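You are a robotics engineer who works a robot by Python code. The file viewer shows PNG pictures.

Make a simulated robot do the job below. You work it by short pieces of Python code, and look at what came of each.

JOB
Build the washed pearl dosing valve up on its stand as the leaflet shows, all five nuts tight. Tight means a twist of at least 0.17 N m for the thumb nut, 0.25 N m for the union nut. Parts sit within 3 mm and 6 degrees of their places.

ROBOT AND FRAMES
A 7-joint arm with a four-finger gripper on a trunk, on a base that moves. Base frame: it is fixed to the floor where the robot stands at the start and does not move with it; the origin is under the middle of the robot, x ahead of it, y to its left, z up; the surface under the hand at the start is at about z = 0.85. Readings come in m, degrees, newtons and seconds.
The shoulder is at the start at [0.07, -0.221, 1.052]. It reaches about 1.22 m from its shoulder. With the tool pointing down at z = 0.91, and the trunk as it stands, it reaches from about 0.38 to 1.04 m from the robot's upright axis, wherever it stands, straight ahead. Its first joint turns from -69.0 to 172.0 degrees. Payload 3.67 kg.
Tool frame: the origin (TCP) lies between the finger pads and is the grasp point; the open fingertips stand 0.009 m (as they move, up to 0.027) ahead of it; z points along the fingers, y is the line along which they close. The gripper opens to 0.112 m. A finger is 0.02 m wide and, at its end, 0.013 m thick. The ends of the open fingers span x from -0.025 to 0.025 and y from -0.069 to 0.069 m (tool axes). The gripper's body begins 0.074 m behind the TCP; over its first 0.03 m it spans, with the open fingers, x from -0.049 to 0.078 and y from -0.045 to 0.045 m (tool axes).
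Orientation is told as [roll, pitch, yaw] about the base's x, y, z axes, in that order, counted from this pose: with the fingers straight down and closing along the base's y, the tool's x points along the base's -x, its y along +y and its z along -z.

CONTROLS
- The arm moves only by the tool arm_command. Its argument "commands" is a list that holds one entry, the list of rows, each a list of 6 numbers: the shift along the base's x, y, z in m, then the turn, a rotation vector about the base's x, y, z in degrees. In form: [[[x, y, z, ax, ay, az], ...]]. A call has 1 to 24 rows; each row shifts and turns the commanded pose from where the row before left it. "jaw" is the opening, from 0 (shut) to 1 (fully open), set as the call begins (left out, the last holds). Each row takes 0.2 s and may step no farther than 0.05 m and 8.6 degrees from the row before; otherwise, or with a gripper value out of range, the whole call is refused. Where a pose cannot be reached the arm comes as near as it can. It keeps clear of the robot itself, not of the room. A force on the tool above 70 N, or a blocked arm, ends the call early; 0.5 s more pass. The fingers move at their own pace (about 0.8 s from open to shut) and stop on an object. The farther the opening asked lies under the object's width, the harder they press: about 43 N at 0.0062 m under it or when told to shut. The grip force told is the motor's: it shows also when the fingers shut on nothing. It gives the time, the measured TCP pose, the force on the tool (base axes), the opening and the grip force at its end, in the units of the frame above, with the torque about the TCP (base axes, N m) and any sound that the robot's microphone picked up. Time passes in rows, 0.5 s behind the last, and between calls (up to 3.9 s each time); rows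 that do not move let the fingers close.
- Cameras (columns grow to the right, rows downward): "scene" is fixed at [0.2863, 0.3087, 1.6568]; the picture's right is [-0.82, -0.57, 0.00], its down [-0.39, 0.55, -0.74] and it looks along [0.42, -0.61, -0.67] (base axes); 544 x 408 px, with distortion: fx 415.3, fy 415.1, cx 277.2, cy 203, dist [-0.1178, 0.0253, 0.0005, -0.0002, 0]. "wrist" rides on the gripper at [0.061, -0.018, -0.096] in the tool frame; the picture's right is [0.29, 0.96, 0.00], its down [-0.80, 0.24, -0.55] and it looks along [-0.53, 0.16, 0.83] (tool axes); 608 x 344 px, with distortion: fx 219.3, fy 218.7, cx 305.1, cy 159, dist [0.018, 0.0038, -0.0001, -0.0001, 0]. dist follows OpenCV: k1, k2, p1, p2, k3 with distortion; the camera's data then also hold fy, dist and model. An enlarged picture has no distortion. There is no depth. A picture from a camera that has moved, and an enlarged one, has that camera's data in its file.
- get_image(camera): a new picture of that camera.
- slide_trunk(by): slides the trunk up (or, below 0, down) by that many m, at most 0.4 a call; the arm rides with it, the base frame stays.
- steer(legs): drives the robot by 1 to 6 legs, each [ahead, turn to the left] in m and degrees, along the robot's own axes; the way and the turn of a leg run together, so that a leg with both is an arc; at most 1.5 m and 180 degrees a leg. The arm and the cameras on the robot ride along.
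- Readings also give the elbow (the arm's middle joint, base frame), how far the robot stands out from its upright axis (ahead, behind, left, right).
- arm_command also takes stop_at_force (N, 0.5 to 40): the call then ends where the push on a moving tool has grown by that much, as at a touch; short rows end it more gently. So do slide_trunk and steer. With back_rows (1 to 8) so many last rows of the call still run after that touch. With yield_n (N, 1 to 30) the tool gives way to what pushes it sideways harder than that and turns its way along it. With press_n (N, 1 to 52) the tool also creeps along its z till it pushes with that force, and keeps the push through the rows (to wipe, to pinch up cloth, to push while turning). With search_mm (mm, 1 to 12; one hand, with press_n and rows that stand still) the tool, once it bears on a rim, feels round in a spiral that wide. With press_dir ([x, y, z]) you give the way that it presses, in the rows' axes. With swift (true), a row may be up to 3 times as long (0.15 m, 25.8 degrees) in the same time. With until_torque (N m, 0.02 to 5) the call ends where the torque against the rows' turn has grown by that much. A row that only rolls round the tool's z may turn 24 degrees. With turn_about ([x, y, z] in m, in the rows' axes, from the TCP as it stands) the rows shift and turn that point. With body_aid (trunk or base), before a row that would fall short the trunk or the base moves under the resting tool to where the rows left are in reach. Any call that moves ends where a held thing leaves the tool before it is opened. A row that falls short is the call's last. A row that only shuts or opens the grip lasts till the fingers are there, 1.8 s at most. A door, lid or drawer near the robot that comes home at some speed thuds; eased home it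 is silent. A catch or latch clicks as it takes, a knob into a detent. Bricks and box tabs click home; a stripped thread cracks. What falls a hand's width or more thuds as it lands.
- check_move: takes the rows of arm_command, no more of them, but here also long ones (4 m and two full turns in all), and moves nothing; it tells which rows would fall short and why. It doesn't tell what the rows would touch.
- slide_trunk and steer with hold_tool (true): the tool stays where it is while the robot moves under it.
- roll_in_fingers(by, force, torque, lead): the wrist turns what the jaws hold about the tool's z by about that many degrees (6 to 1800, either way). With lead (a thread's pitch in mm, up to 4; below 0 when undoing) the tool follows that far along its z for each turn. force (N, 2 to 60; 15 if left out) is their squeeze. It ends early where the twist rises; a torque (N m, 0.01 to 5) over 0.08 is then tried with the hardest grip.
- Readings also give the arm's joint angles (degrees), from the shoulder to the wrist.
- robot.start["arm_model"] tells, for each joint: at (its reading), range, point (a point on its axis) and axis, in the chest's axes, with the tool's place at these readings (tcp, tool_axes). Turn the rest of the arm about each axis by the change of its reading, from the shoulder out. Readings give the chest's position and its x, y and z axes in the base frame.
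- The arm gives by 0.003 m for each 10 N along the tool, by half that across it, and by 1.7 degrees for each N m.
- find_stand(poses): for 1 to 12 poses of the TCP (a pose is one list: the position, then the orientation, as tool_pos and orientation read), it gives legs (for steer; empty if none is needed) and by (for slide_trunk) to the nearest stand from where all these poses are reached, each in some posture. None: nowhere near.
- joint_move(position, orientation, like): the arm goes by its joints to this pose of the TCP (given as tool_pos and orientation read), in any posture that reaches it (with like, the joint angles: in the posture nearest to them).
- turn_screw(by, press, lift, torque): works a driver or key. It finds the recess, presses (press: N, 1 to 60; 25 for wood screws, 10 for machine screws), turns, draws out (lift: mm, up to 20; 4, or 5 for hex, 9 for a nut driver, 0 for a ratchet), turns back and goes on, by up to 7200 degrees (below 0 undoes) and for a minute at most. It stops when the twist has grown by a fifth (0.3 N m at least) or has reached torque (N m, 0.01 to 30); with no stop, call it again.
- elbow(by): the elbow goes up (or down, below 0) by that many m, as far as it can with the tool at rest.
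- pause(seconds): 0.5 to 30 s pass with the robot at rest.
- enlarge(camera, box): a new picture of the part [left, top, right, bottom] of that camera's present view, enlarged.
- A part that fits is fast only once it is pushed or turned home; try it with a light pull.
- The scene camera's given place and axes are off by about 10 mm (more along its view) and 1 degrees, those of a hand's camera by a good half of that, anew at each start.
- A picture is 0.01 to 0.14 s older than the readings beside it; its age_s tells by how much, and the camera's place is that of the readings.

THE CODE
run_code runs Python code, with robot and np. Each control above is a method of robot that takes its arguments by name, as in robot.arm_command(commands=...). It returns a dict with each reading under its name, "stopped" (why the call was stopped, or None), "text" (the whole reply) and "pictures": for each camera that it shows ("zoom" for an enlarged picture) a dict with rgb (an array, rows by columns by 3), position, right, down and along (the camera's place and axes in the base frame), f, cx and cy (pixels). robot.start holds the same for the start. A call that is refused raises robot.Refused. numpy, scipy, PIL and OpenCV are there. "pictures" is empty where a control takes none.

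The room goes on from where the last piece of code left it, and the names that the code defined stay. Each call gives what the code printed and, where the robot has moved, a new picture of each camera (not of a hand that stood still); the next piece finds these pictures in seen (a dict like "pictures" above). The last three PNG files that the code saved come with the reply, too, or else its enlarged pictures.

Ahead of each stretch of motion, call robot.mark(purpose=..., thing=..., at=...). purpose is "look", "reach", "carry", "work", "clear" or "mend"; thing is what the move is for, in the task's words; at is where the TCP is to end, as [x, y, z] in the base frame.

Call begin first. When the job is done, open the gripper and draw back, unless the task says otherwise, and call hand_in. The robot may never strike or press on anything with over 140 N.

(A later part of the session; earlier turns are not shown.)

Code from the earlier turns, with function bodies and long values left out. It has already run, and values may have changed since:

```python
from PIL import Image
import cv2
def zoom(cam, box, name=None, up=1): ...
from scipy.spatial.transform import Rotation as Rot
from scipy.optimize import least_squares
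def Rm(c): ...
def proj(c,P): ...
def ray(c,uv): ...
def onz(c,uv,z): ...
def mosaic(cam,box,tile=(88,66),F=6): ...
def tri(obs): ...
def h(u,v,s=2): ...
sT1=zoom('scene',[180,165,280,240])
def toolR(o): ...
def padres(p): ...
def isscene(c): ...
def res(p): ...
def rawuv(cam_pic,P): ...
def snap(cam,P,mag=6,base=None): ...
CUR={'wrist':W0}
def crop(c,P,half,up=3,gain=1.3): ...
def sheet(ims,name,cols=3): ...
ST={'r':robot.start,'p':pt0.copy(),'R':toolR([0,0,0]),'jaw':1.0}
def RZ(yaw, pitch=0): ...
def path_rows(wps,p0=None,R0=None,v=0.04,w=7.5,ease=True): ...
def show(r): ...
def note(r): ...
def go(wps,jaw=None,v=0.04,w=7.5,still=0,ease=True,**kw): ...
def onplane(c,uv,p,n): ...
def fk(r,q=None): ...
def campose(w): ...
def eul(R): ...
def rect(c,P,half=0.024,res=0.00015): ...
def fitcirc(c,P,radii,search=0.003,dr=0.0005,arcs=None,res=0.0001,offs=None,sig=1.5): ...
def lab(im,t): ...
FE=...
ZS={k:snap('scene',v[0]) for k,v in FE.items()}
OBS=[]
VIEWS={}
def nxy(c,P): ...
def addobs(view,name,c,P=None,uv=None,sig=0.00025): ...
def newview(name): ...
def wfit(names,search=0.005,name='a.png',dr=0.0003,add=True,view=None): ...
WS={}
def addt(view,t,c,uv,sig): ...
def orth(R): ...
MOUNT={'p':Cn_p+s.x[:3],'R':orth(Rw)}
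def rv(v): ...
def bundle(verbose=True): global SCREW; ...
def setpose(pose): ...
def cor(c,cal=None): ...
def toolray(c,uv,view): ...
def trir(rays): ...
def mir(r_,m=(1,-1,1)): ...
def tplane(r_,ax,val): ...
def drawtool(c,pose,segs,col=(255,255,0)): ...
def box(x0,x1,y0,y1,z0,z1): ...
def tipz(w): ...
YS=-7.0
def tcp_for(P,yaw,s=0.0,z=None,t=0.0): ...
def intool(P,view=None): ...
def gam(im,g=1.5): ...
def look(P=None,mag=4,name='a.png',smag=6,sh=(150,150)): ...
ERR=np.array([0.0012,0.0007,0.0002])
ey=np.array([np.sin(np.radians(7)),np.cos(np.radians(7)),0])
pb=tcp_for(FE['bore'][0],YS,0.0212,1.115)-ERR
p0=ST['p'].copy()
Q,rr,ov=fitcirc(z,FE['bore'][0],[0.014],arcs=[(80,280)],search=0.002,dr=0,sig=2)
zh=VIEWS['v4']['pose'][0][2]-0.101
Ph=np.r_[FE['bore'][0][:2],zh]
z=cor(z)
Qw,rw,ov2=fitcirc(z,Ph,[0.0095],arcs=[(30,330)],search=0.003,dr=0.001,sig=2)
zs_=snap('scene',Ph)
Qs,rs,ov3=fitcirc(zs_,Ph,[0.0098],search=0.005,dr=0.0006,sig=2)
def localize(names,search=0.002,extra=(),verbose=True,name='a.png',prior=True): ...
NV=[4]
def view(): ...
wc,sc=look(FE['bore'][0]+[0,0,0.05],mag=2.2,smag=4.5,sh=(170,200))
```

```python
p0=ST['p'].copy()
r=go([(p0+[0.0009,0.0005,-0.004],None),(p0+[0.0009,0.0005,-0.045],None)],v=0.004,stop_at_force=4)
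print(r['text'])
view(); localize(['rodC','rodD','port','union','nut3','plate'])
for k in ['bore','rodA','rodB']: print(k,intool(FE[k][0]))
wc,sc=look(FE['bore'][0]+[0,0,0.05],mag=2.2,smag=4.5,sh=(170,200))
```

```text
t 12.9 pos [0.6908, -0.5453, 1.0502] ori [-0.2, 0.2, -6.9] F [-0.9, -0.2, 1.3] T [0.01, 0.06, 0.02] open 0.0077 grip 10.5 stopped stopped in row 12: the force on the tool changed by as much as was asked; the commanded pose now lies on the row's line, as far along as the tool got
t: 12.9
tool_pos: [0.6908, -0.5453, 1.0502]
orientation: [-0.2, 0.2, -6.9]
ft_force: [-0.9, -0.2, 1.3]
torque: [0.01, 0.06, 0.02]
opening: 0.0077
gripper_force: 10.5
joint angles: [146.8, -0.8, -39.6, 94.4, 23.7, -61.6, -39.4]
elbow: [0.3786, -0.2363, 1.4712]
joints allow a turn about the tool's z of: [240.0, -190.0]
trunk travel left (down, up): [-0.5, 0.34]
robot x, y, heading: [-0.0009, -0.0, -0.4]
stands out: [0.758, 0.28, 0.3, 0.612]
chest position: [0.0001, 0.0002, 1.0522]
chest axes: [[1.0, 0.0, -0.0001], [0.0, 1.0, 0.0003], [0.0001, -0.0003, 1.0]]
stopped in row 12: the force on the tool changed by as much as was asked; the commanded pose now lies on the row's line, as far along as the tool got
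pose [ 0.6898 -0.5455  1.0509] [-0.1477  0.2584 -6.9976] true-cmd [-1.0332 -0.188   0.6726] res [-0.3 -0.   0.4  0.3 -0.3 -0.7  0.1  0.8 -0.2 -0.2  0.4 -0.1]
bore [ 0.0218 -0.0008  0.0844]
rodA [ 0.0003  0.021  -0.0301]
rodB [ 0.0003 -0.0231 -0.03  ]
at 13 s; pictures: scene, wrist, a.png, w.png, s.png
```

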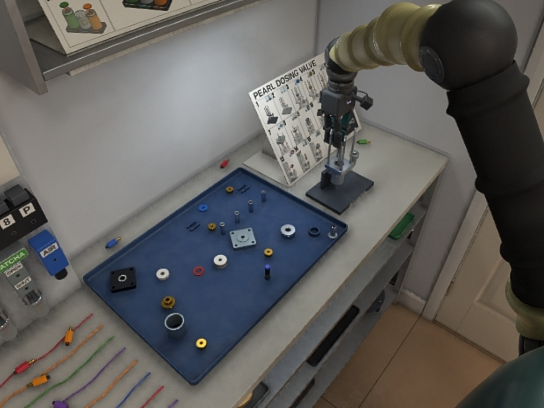

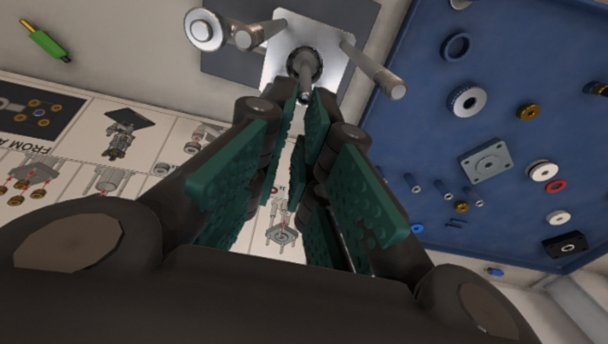

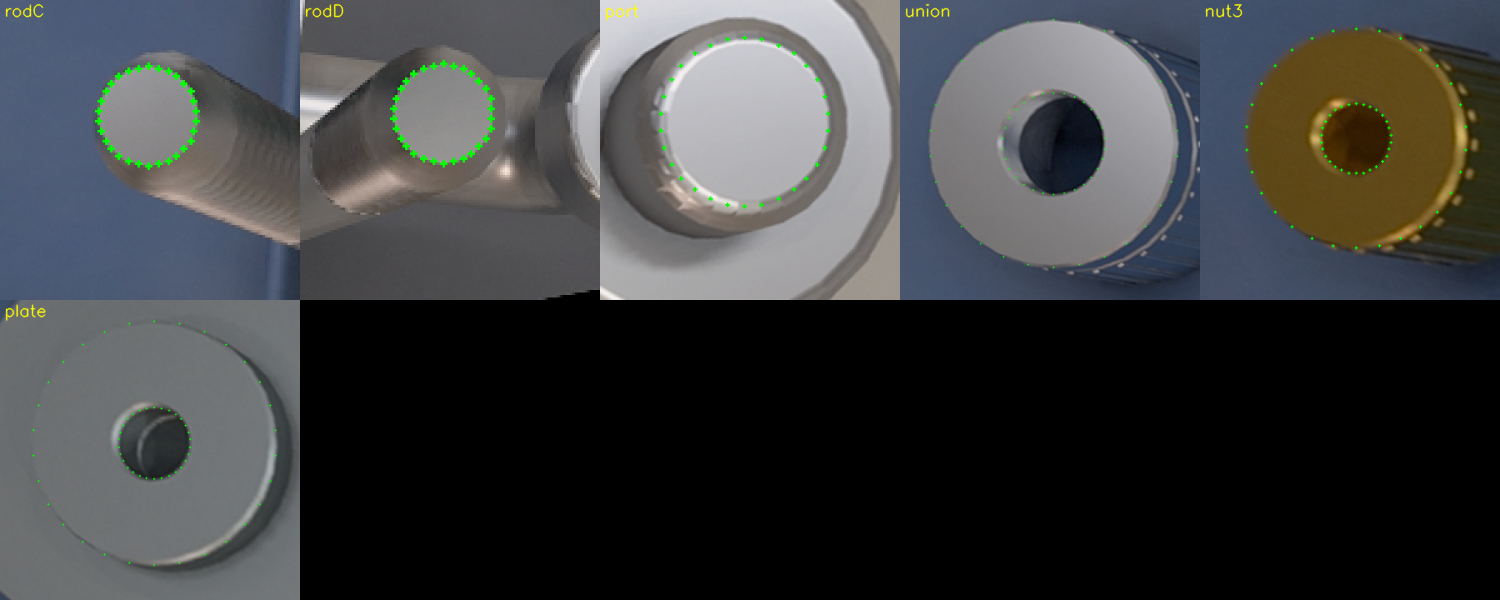

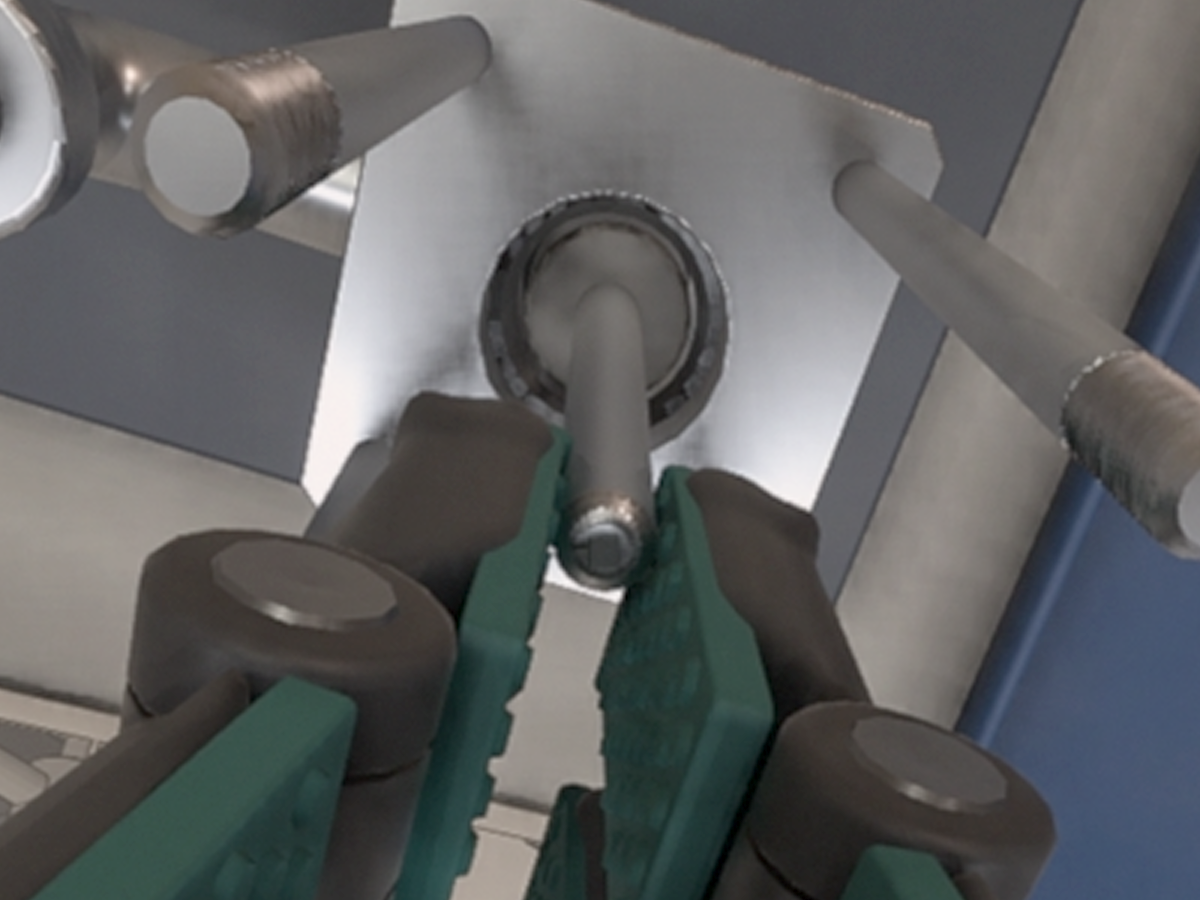

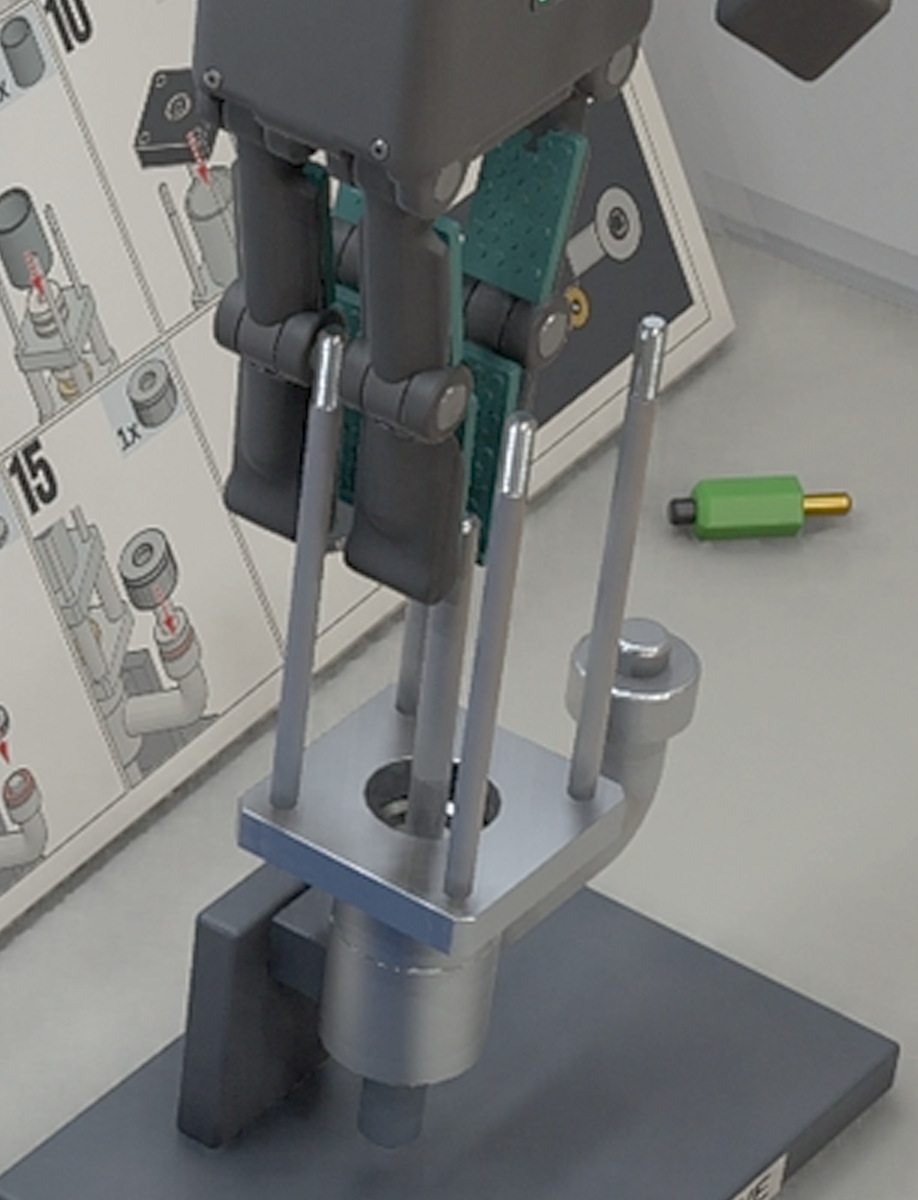

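```python
ST['p']=np.array([0.6883,-0.5453,1.0502])
robot.mark(purpose='clear',thing='needle',at=[0.689,-0.545,1.125])
r=go([(ST['p'],None)],jaw=0.015)
r=go([(ST['p']+[-0.0003,-0.0003,0.075],None)],v=0.022)
view(); localize(['rodC','rodD','port','union','nut3','plate','piston'])
FE['ntop']=[np.array([0.6676,-0.5438,1.0364]),[0.0021]]
z=snap('wrist',FE['ntop'][0]); WS['ntop']=crop(z,FE['ntop'][0],75,up=4,gain=1.2)
zs_=snap('scene',FE['ntop'][0]); ZS['ntop']=crop(zs_,FE['ntop'][0],50,up=6,gain=1.2)
sheet([WS['ntop'],ZS['ntop']],'b.png',2)
for uv in [(68,680),(175,612),(112,715),(218,640),(627,272),(715,213),(668,300),(758,238)]: print(onz(cor(sT1),h(*uv),0.857))
```

```text
t 13.5 pos [0.691, -0.545, 1.0512] ori [-0.2, 0.2, -6.9] F [0.3, -0.3, -0.5] T [-0.01, -0.04, 0.0] open 0.0152 grip 0.0 stopped None
t 15.0 pos [0.6891, -0.544, 1.1262] ori [-0.2, 0.1, -6.9] F [0.4, 0.0, 0.0] T [-0.05, 0.0, 0.0] open 0.0152 grip 0.2 stopped None
pose [ 0.6891 -0.5459  1.1267] [-0.1202  0.2336 -6.9657] true-cmd [ 1.0934 -0.3214  1.5454] res [-0.9  0.6  0.9 -0.  -0.3 -1.1 -0.3  0.1 -0.1  0.1  0.2  0.2  0.4 -0.2]
[ 0.9282 -0.1905  0.857 ]
[ 0.9229 -0.2232  0.857 ]
[ 0.911  -0.1881  0.857 ]
[ 0.9073 -0.2221  0.857 ]
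[ 0.9118 -0.39    0.857 ]
[ 0.9076 -0.4234  0.857 ]
[ 0.8955 -0.3874  0.857 ]
[ 0.8913 -0.4218  0.857 ]
at 15 s; pictures: scene, wrist, a.png, b.png
```

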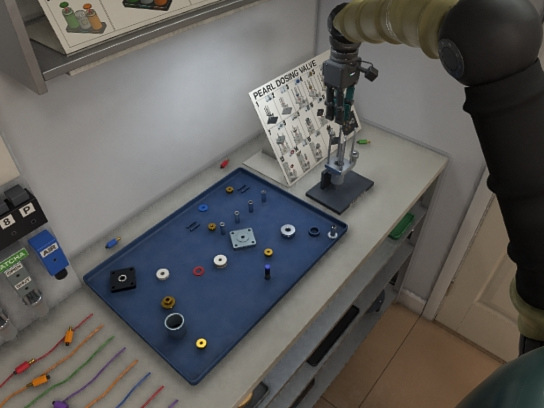

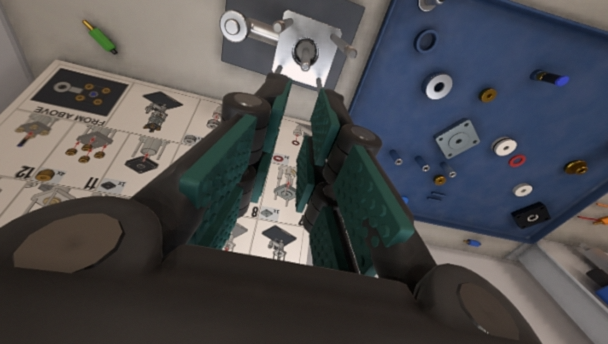

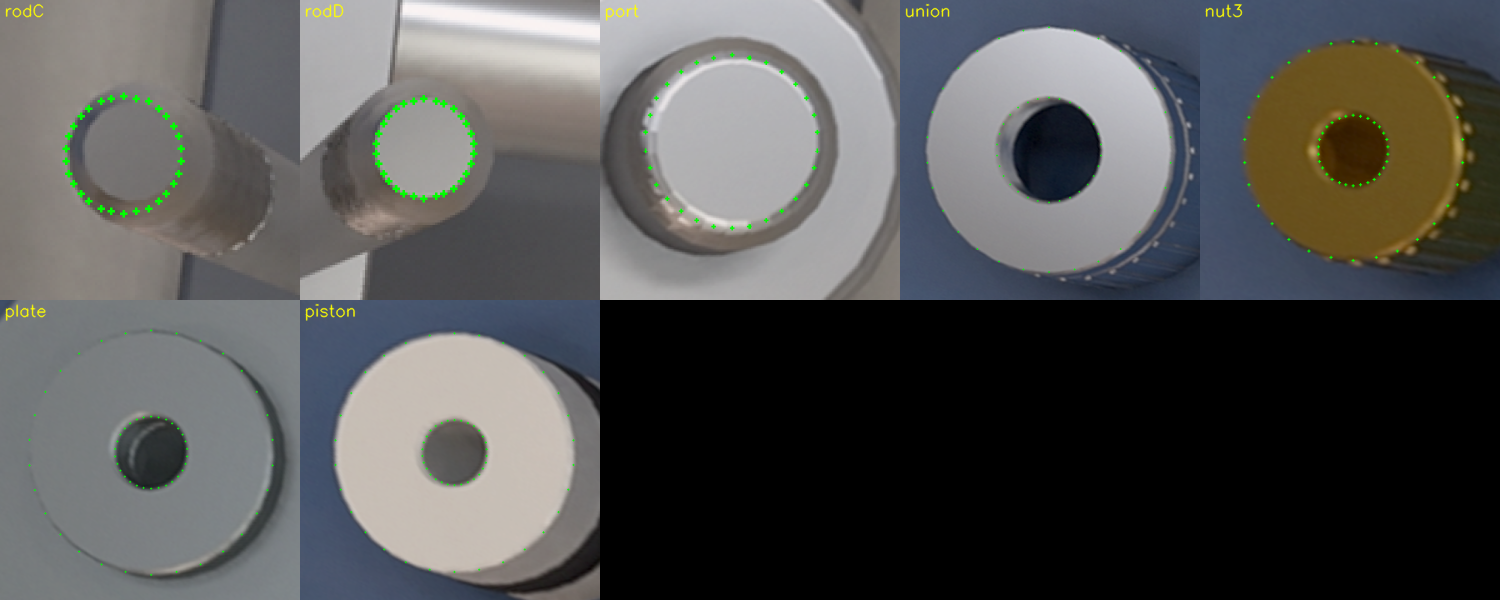

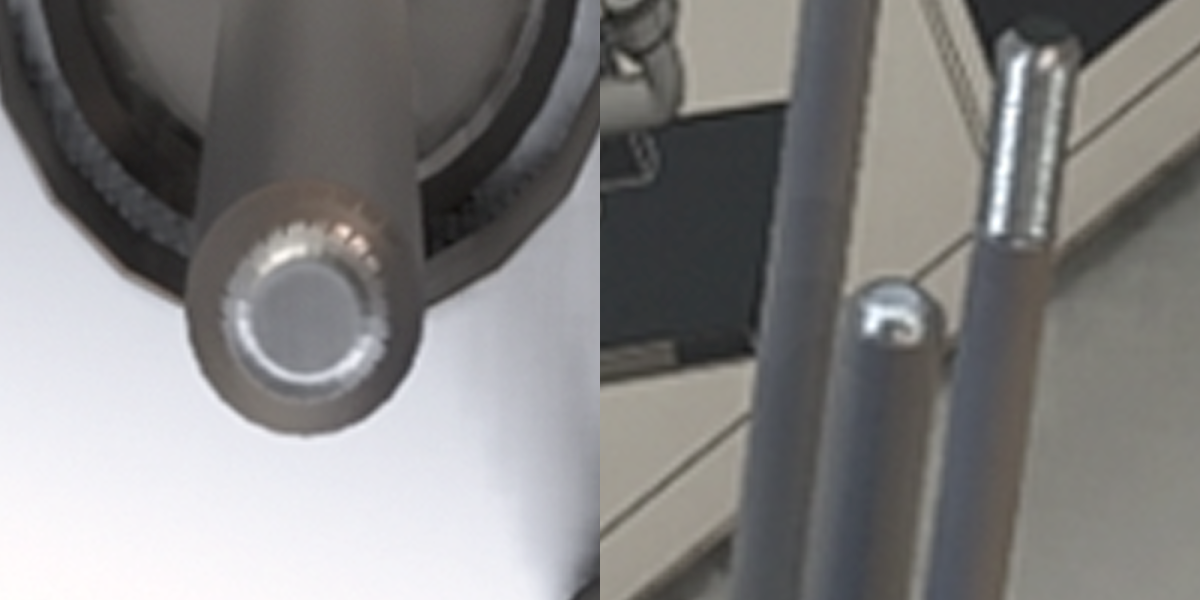

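```python
OBS[:]=[o for o in OBS if not(o[0]==CUR['name'] and o[1]=='rodC')]
for k in 'ABCD': FE['rod'+k][1]=[0.00197]
addobs(CUR['name'],'ntop',WS['ntop'],uv=(305,318),sig=0.0006); addobs('S','ntop',ZS['ntop'],uv=(293,302),sig=0.0004)
bundle(1); print(FE['ntop'][0],FE['bore'][0],FE['blue'][0])
YD=-52.0
pb=FE['blue'][0].copy()
robot.mark(purpose='reach',thing='blue seal',at=[float(pb[0]),float(pb[1]),0.881])
r=go([([0.72,-0.45,1.125],RZ(-15)),([0.80,-0.36,1.07],RZ(-30)),([0.92,-0.285,0.96],RZ(YD)),([pb[0]-0.001,pb[1]-0.0005,0.915],None)],jaw=0.040,still=1)
view()
wc,sc=look(pb+[0,0,0.01],mag=2.5)
```

```text
cost 34.941534640663725 mount [ 0.0546 -0.0096 -0.093 ] [0.1842 0.2263 0.1915] [0.0833 0.082  0.0737] off [1.1976 0.6728 0.42  ] screw [ 0.019   0.0408 -0.0866]
big []
v2 true-cmd [1.3023 1.2536 0.3629] [-0.2222  0.1004 -6.907 ] sd [0.4502 0.5461 0.466 ]
v3 true-cmd [1.0393 0.6539 0.5767] [-0.0815  0.0511 -6.9495] sd [0.6798 0.7314 0.6571]
v4 true-cmd [ 1.2425 -0.3144  0.3993] [-0.0715  0.058  -6.8316] sd [0.3961 0.44   0.4127]
v5 true-cmd [ 0.6839 -0.6029  0.7599] [-0.1316  0.1871 -6.9589] sd [0.3943 0.438  0.3988]
v6 true-cmd [-0.8902  0.2432  0.6038] [-0.1626  0.2295 -6.9607] sd [0.3985 0.4407 0.3848]
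v7 true-cmd [1.0946 0.3233 1.8049] [-0.1871  0.1859 -6.9388] sd [0.4045 0.4513 0.5008]
[ 0.6681 -0.5431  1.0364] [ 0.6677 -0.5434  0.9666] [ 0.9433 -0.2734  0.8571]
t 18.3 pos [0.9456, -0.2739, 0.9165] ori [0.1, 0.0, -51.7] F [0.5, -0.6, -0.9] T [0.0, 0.01, 0.0] open 0.0403 grip 0.1 stopped None
at 18 s; pictures: scene, wrist, w.png, s.png
```

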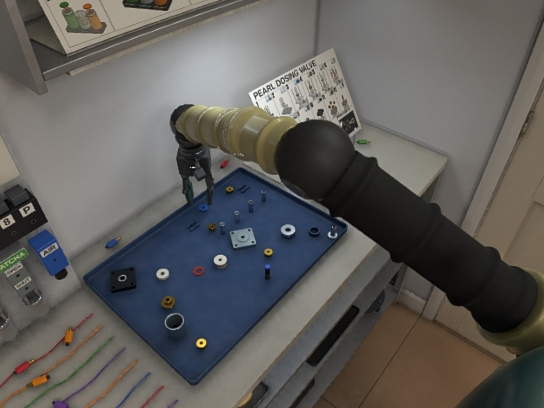

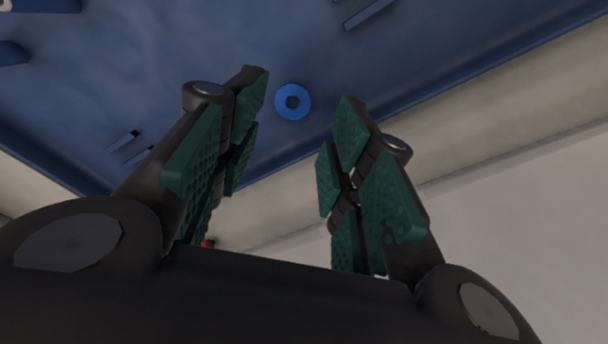

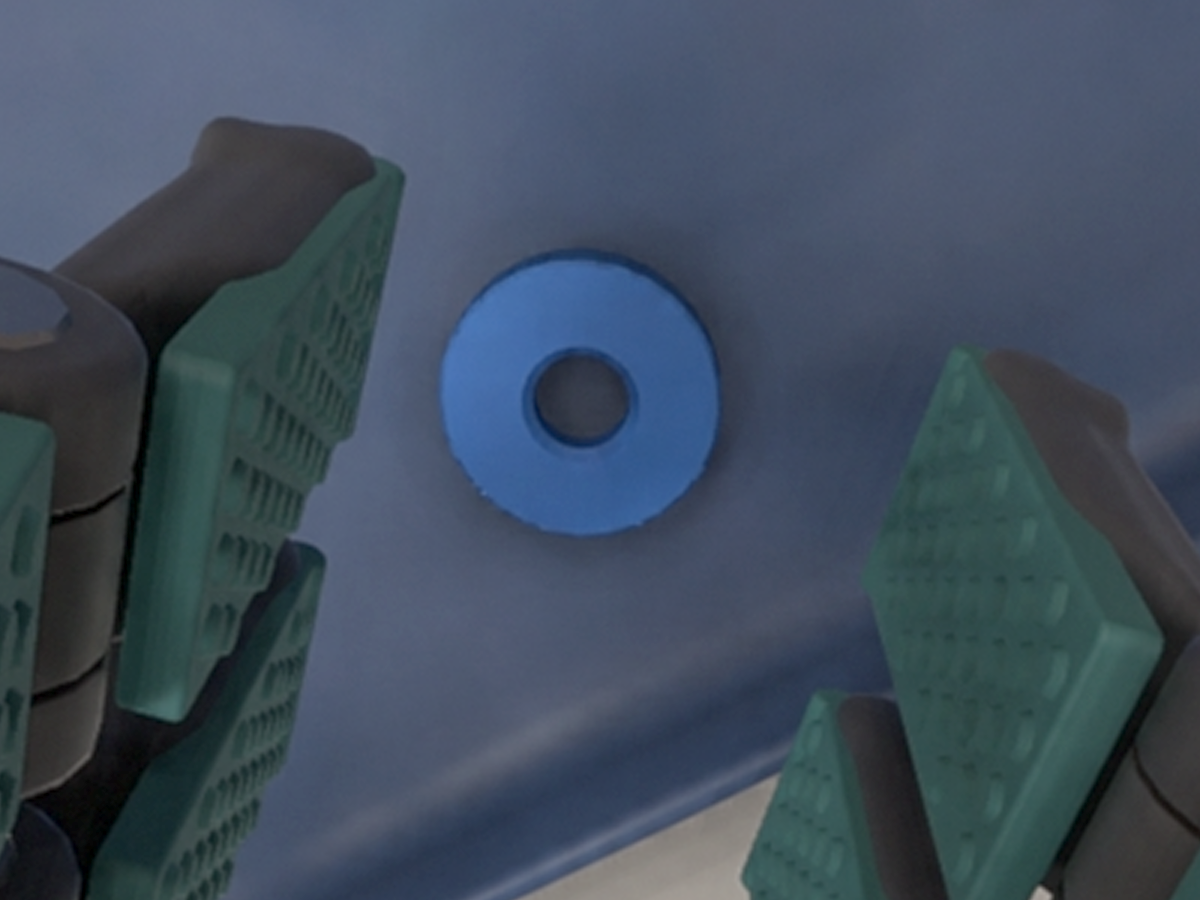

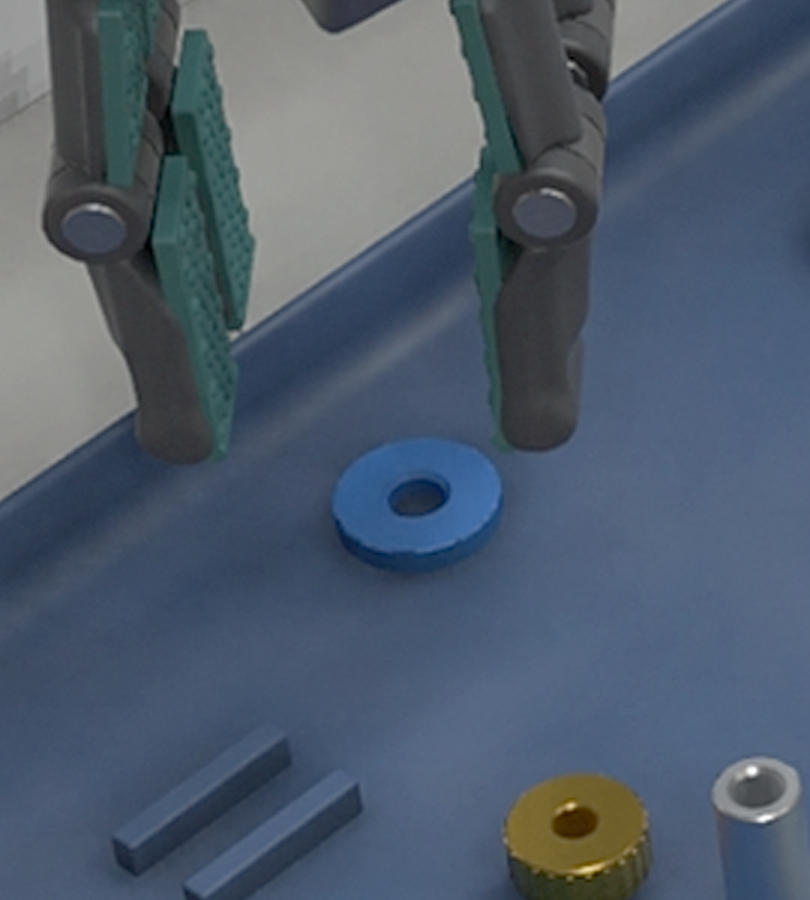

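```python
def knuckle(w,sy,x=0.026): return (x,sy*(w/2+0.0126),tipz(w)-0.049)
n=CUR['name']
addt(n,knuckle(0.0403,1),sc,(93,225),0.0004); addt(n,knuckle(0.0403,-1),sc,(544,210),0.0004)
z=snap('wrist',FE['blue'][0],mag=5); Q,rr,ov=fitcirc(z,FE['blue'][0],[0.0131,0.0052],search=0.004,dr=0.0004,sig=2); print(Q,rr); addobs(n,'blue',z,Q,sig=0.0006)
bundle(1); print(FE['blue'][0],intool(FE['blue'][0]))
z=cor(z); Q,rr,ov=fitcirc(z,FE['blue'][0],[0.0131,0.0052],search=0.001,dr=0.0004,sig=2); print(Q,rr)
Image.fromarray(ov).save('a.png')
```

```text
[ 0.9413 -0.2747  0.8571] [0.0132 0.0045]
cost 36.86894065876838 mount [ 0.0546 -0.0096 -0.093 ] [0.1789 0.2152 0.189 ] [0.0778 0.077  0.0698] off [1.2295 0.6029 0.4081] screw [ 0.0189  0.0407 -0.0865]
big []
v3 true-cmd [1.0605 0.6027 0.5689] [-0.0815  0.0511 -6.9495] sd [0.6804 0.7177 0.6569]
v4 true-cmd [ 1.1701 -0.3734  0.3755] [-0.0721  0.0598 -6.8329] sd [0.3784 0.4141 0.4048]
v5 true-cmd [ 0.6057 -0.6687  0.7665] [-0.1313  0.1887 -6.9607] sd [0.3739 0.4104 0.3888]
v6 true-cmd [-0.9768  0.1711  0.6514] [-0.1616  0.2311 -6.9625] sd [0.3736 0.41   0.3665]
v7 true-cmd [1.0234 0.2617 1.7668] [-0.1876  0.1877 -6.9407] sd [0.3875 0.4276 0.4924]
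v8 true-cmd [3.5818 0.8295 1.5861] [  0.1378   0.0198 -51.7178] sd [0.6913 0.7266 0.702 ]
[ 0.9428 -0.274   0.8575] [ 0.0012 -0.0032  0.0591]
[ 0.9428 -0.274   0.8575] [0.0132 0.0045]
at 18 s; pictures: a.png
```

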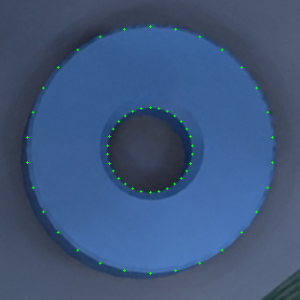

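```python
print(r['text'])
def delta(P,want,view=None):
    """base-frame shift that brings point P to the place 'want' in the hand's frame"""
    p,R=VIEWS[view or CUR['name']]['pose']; return np.array(P)-(p+R@np.array(want))
d=delta(FE['blue'][0],[0,0,0.0233]); print(d)
p0=ST['p'].copy()
r=go([(p0+[d[0],d[1],-0.018],None),(p0+d+[0,0,0.005],None)],v=0.015,jaw=0.034)
r=go([(ST['p']+[0,0,-0.008],None)],v=0.002,stop_at_force=3,ease=False)
view(); wc,sc=look(FE['blue'][0],mag=3)
z=snap('wrist',FE['blue'][0],mag=4); Q,rr,ov=fitcirc(z,FE['blue'][0],[0.0132],search=0.003,dr=0,sig=2); print(intool(Q),rr)
```

```text
t: 18.3
tool_pos: [0.9456, -0.2739, 0.9165]
orientation: [0.1, 0.0, -51.7]
ft_force: [0.5, -0.6, -0.9]
torque: [0.0, 0.01, 0.0]
opening: 0.0403
gripper_force: 0.1
joint angles: [122.7, -12.5, -28.8, 65.4, 33.8, -66.4, 30.1]
elbow: [0.5198, -0.1272, 1.3014]
joints allow a turn about the tool's z of: [150.0, -240.0]
trunk travel left (down, up): [-0.5, 0.34]
robot x, y, heading: [-0.0009, -0.0, -0.4]
stands out: [1.007, 0.28, 0.3, 0.332]
chest position: [0.0004, -0.0002, 1.0529]
chest axes: [[1.0, 0.0001, -0.0002], [-0.0001, 1.0, 0.0002], [0.0002, -0.0002, 1.0]]
[-0.0032 -0.0009 -0.0358]
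t 19.4 pos [0.9436, -0.2729, 0.8977] ori [1.1, -1.1, -52.3] F [3.4, -0.6, 21.6] T [-0.15, -0.86, 0.06] open 0.0339 grip 2.2 stopped None
t 20.4 pos [0.9446, -0.2729, 0.8975] ori [2.1, -2.0, -52.2] F [-0.9, -0.8, 6.3] T [-0.02, -0.18, -0.01] open 0.0331 grip 0.1 stopped stopped in row 3: the force on the tool changed by as much as was asked; the commanded pose now lies on the row's line, as far along as the tool got
[ 0.0019 -0.0028  0.0401] [0.0132]
at 20 s; pictures: scene, wrist, w.png, s.png
```

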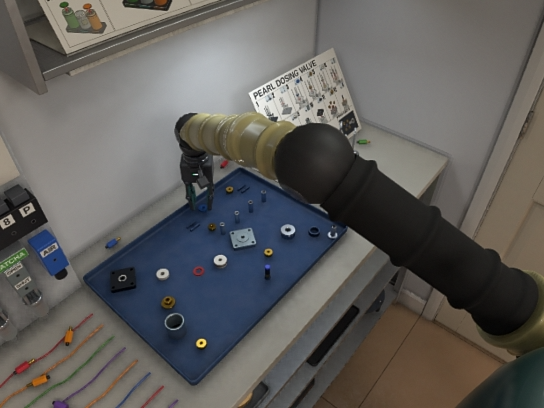

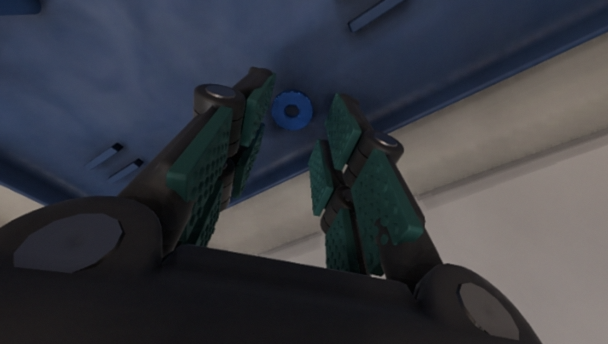

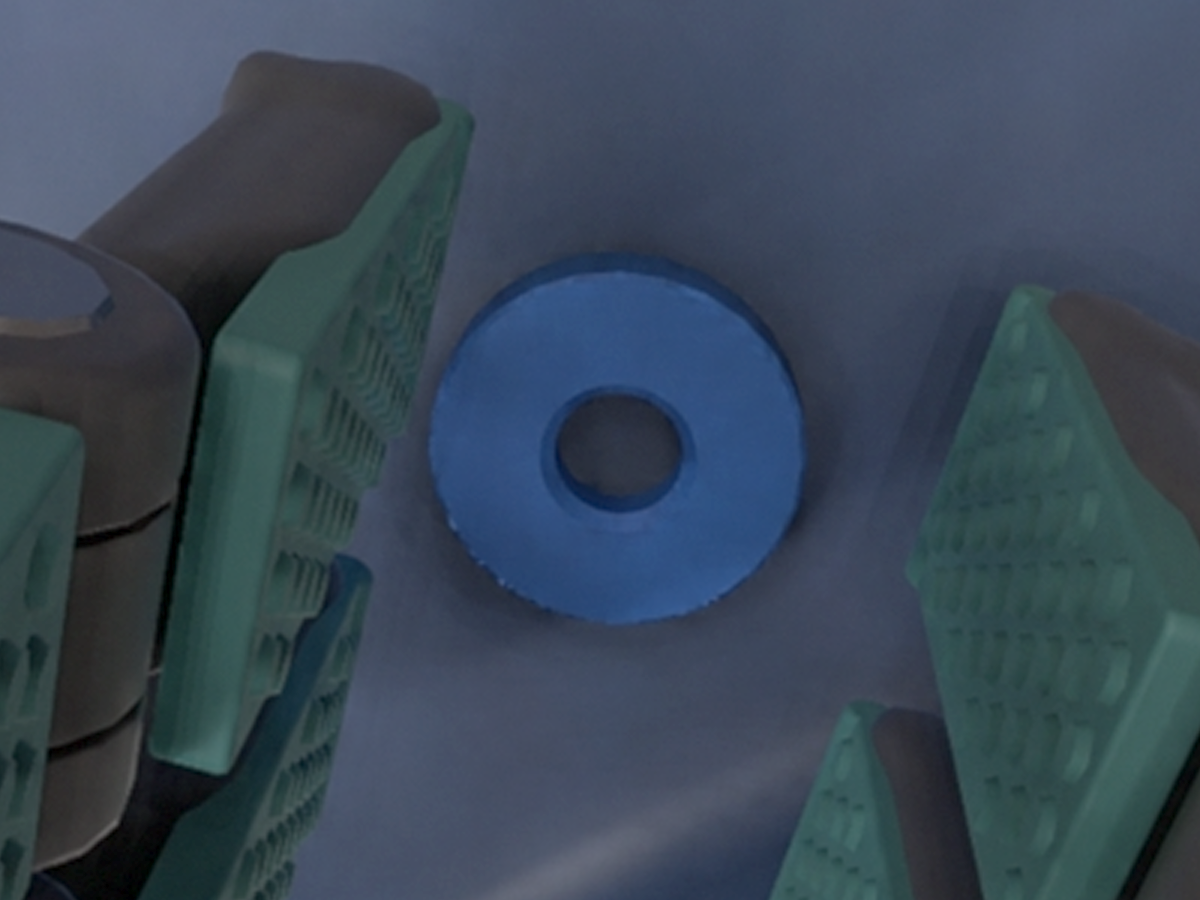

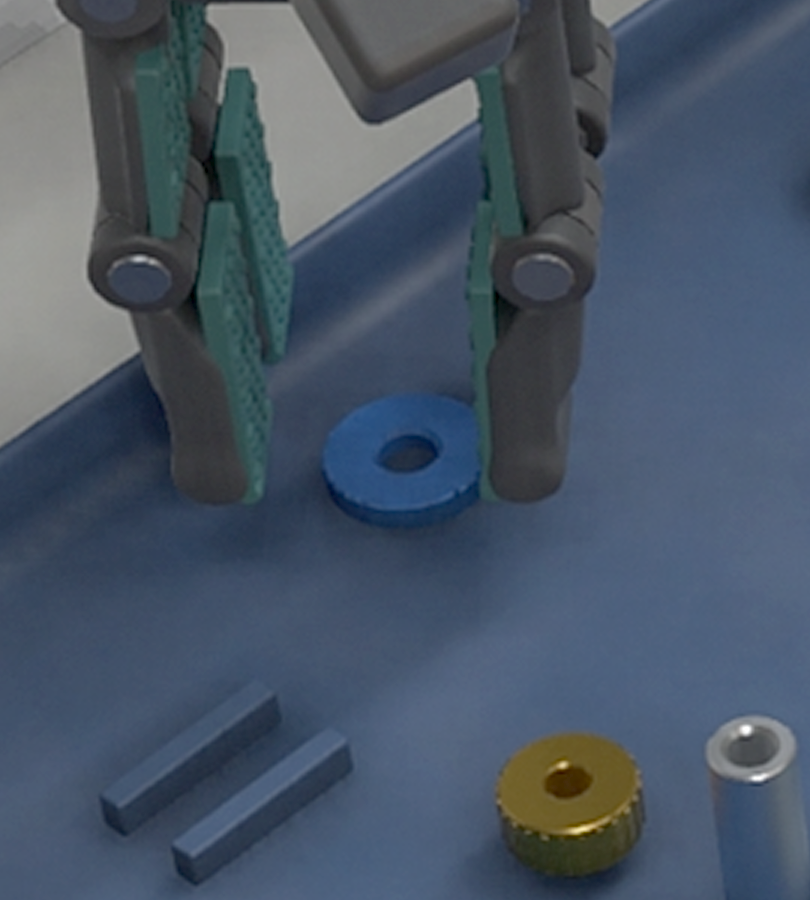

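```python
print(r['text'])
ims=[]
for k in ['blue','nut4','union','cap']:
    z=snap('scene',FE[k][0]); Q,rr,ov=fitcirc(z,FE[k][0],FE[k][1],search=0.002,dr=0); print(k,(Q-FE[k][0])*1000)
# top view of the tray at rim height from the start picture
T0=mosaic('scene',[70,160,360,395],tile=(136,102),F=4)
Tc=cor(T0)
top=rect(Tc,np.array([0.78,-0.16,0.870]),half=0.32,res=0.0005)
top=gam(top)
for x in np.arange(0.5,1.1,0.05):
    v=int(639.5-(x-0.78)/0.0005); cv2.line(top,(0,v),(1279,v),(255,255,0),1); cv2.putText(top,'%.2f'%x,(2,v-3),0,0.5,(255,255,0))
for y in np.arange(-0.45,0.16,0.05):
    u=int(639.5-(y+0.16)/0.0005); cv2.line(top,(u,0),(u,1279),(255,255,0),1); cv2.putText(top,'%.2f'%y,(u+2,12),0,0.5,(255,255,0))
Image.fromarray(top).save('a.png')
```

```text
t: 20.4
tool_pos: [0.9446, -0.2729, 0.8975]
orientation: [2.1, -2.0, -52.2]
ft_force: [-0.9, -0.8, 6.3]
torque: [-0.02, -0.18, -0.01]
opening: 0.0331
gripper_force: 0.1
joint angles: [122.9, -13.4, -28.7, 68.6, 35.7, -61.4, 28.9]
elbow: [0.5172, -0.1207, 1.3017]
joints allow a turn about the tool's z of: [150.0, -250.0]
trunk travel left (down, up): [-0.499, 0.341]
robot x, y, heading: [-0.0009, -0.0, -0.4]
stands out: [0.996, 0.28, 0.3, 0.332]
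chest position: [0.0004, -0.0008, 1.052]
chest axes: [[1.0, -0.0003, 0.0003], [0.0003, 1.0, 0.0002], [-0.0003, -0.0002, 1.0]]
stopped in row 3: the force on the tool changed by as much as was asked; the commanded pose now lies on the row's line, as far along as the tool got
blue [-0.2622  0.2377  0.    ]
nut4 [-0.0095  0.0813  0.    ]
union [-0.0512  0.0821  0.    ]
cap [-0.1704  0.0804  0.    ]
at 20 s; pictures: a.png
```

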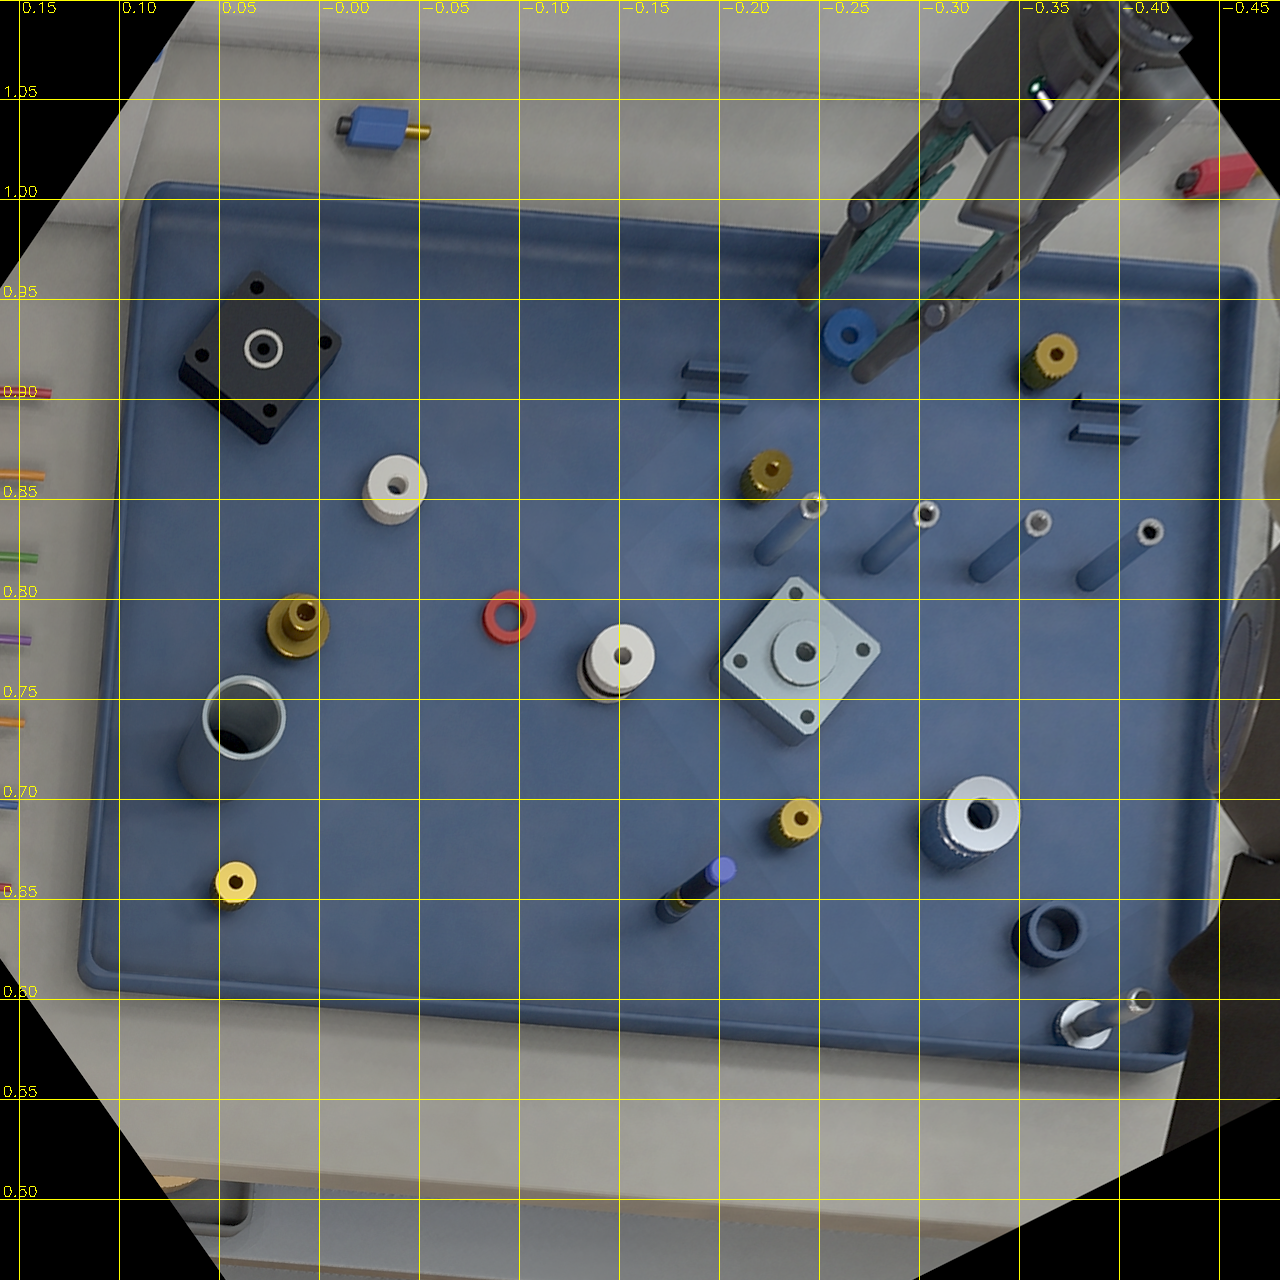

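```python
def tp(u,v): return np.array([0.78-(v-639.5)*0.0005,-0.16-(u-639.5)*0.0005])
RIM=[tp(153,190),tp(1250,276),tp(1182,1056),tp(92,981)]   # inner edge
OBST={}
def circ(c,r_,n=24): t=np.linspace(0,2*np.pi,n,endpoint=False); return np.c_[c[0]+r_*np.cos(t),c[1]+r_*np.sin(t)]
def seg(a,b,n=None): n=n or int(np.linalg.norm(np.array(a)-b)/0.002)+2; return np.linspace(a,b,n)
OBST['rim']=(np.vstack([seg(RIM[i],RIM[(i+1)%4]) for i in range(4)]),0.871)
for i,(a_,b_) in enumerate([((68,680),(175,612)),((112,715),(218,640)),((627,272),(715,213)),((668,300),(758,238))]):
    OBST['rail%d'%i]=(seg(onz(cor(sT1),h(*a_),0.859)[:2],onz(cor(sT1),h(*b_),0.859)[:2]),0.860)
RAD=dict(union=.0195,nut1=.011,nut2=.011,nut3=.011,nut4=.011,sp1=.0065,sp2=.0065,sp3=.0065,sp4=.0065,blue=.0135,white=.015,red=.013,piston=.016,brass=.016,tube=.02,pin=.008,tail=.013)
for k,r_ in RAD.items(): OBST[k]=(circ(FE[k][0],r_),FE[k][0][2])
OBST['socket']=(circ([0.6377,-0.3738],0.0155),0.864)
def square(c,yaw,a=0.03):
    R=rv([0,0,np.radians(yaw)])[:2,:2]; q=[c[:2]+R@np.array(x)*a for x in[(1,1),(1,-1),(-1,-1),(-1,1)]]
    return np.vstack([seg(q[i],q[(i+1)%4]) for i in range(4)])
OBST['plate']=(square(FE['plate'][0],50),0.867); OBST['cap']=(square(FE['cap'][0],51),0.865)
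def clearance(p,yaw,w,ztip,skip=(),wmin=None):
    R=RZ(yaw)[:2,:2]; out=[]
    for k,(pts,zt) in OBST.items():
        if k in skip or zt<ztip-0.001: continue
        q=np.abs((pts-np.array(p)[:2])@R)
        yo=w/2+(0.0135 if zt<ztip+0.04 else 0.021)
        d=np.hypot(np.maximum(q[:,0]-0.0255,0),np.maximum(q[:,1]-yo,0)); out.append((round(d.min()*1000,1),k))
    return sorted(out)[:3]
for yw in(-52,-20,-10,-5): print(yw,clearance(FE['blue'][0],yw,0.034,0.853,['blue']))
ST['p']=np.array(r['tool_pos']); ST['R']=toolR([1.9,-1.8,-52.2])
robot.mark(purpose='mend',thing='blue seal',at=[0.943,-0.274,0.892])
r=go([(ST['p']+[-0.001,0,0.006],RZ(-51)),(np.array([0.9425,-0.2738,0.903]),RZ(-25)),(np.array([0.9425,-0.2738,0.896]),RZ(-8))],still=1)
view()
z=snap('wrist',FE['blue'][0],mag=4); Q,rr,ov=fitcirc(z,FE['blue'][0],[0.0132],search=0.004,dr=0,sig=2); print(intool(Q),rr); Image.fromarray(ov).save('a.png')
```

```text
-52 [(np.float64(0.0), 'rim'), (np.float64(28.6), 'rail0'), (np.float64(39.0), 'rail1')]
-20 [(np.float64(1.2), 'rim'), (np.float64(16.5), 'rail0'), (np.float64(28.3), 'rail1')]
-10 [(np.float64(5.6), 'rim'), (np.float64(17.4), 'rail0'), (np.float64(25.3), 'rail1')]
-5 [(np.float64(8.1), 'rim'), (np.float64(19.2), 'rail0'), (np.float64(24.8), 'rail1')]
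t 22.4 pos [0.9423, -0.2753, 0.8937] ori [-0.3, 0.5, -7.7] F [0.6, 0.1, 0.2] T [0.04, -0.02, 0.01] open 0.0331 grip 0.2 stopped None
[-0.0021  0.0011  0.0376] [0.0132]
at 22 s; pictures: scene, wrist, a.png
```

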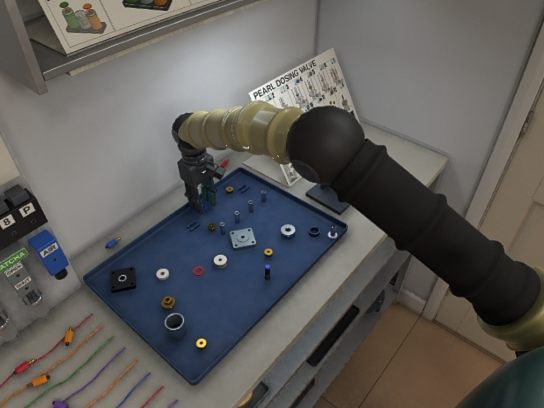

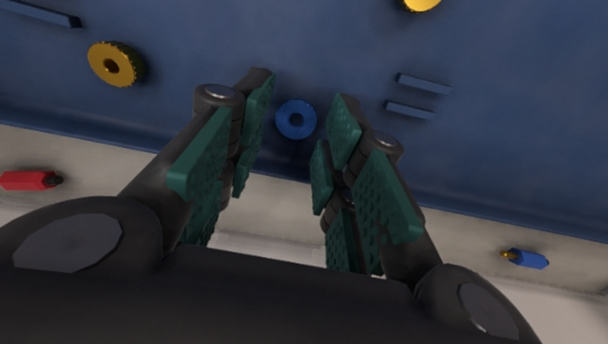

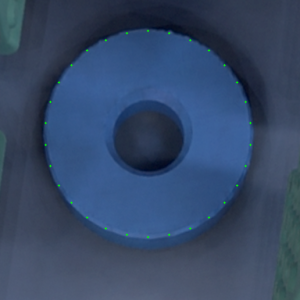

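```python
FE['blue'][1]=[0.0132]
localize(['blue','nut1'],search=0.003)
print(intool(FE['blue'][0]))
p,R=VIEWS[CUR['name']]['pose']
ST['R']=toolR([-0.25,0.4,-7.8])
d=FE['blue'][0]-(p+RZ(-8)@np.array([0,0,0.0233])); print(d)
robot.mark(purpose='reach',thing='blue seal',at=[0.943,-0.274,0.881])
p0=ST['p'].copy()
r=go([(p0+[d[0],d[1],d[2]+0.006],RZ(-8)),(p0+d+[0,0,-0.002],None)],v=0.003,w=1,stop_at_force=2.5)
view(); localize(['blue','nut1'],search=0.003); print(intool(FE['blue'][0]))
wc,sc=look(FE['blue'][0],mag=3)
```

```text
pose [ 0.9413 -0.2746  0.8943] [-0.3185  0.5102 -7.6845] true-cmd [-1.2426 -0.8486 -1.6775] res [ 0.2 -0.1 -0.1  0.1]
[-0.0017  0.0011  0.0368]
[ 0.0015  0.0007 -0.0135]
t 24.4 pos [0.9446, -0.2737, 0.8816] ori [0.0, 0.1, -8.3] F [0.9, 1.5, 1.0] T [0.03, -0.02, 0.01] open 0.0331 grip 0.0 stopped stopped in row 7: the force on the tool changed by as much as was asked; the commanded pose now lies on the row's line, as far along as the tool got
pose [ 0.9434 -0.2739  0.882 ] [-0.0311  0.109  -8.2694] true-cmd [-1.2102 -0.2385  0.4027] res [ 0.1 -0.2 -0.1  0.1]
[ 0.0006 -0.0001  0.0245]
at 24 s; pictures: scene, wrist, a.png, w.png, s.png
```

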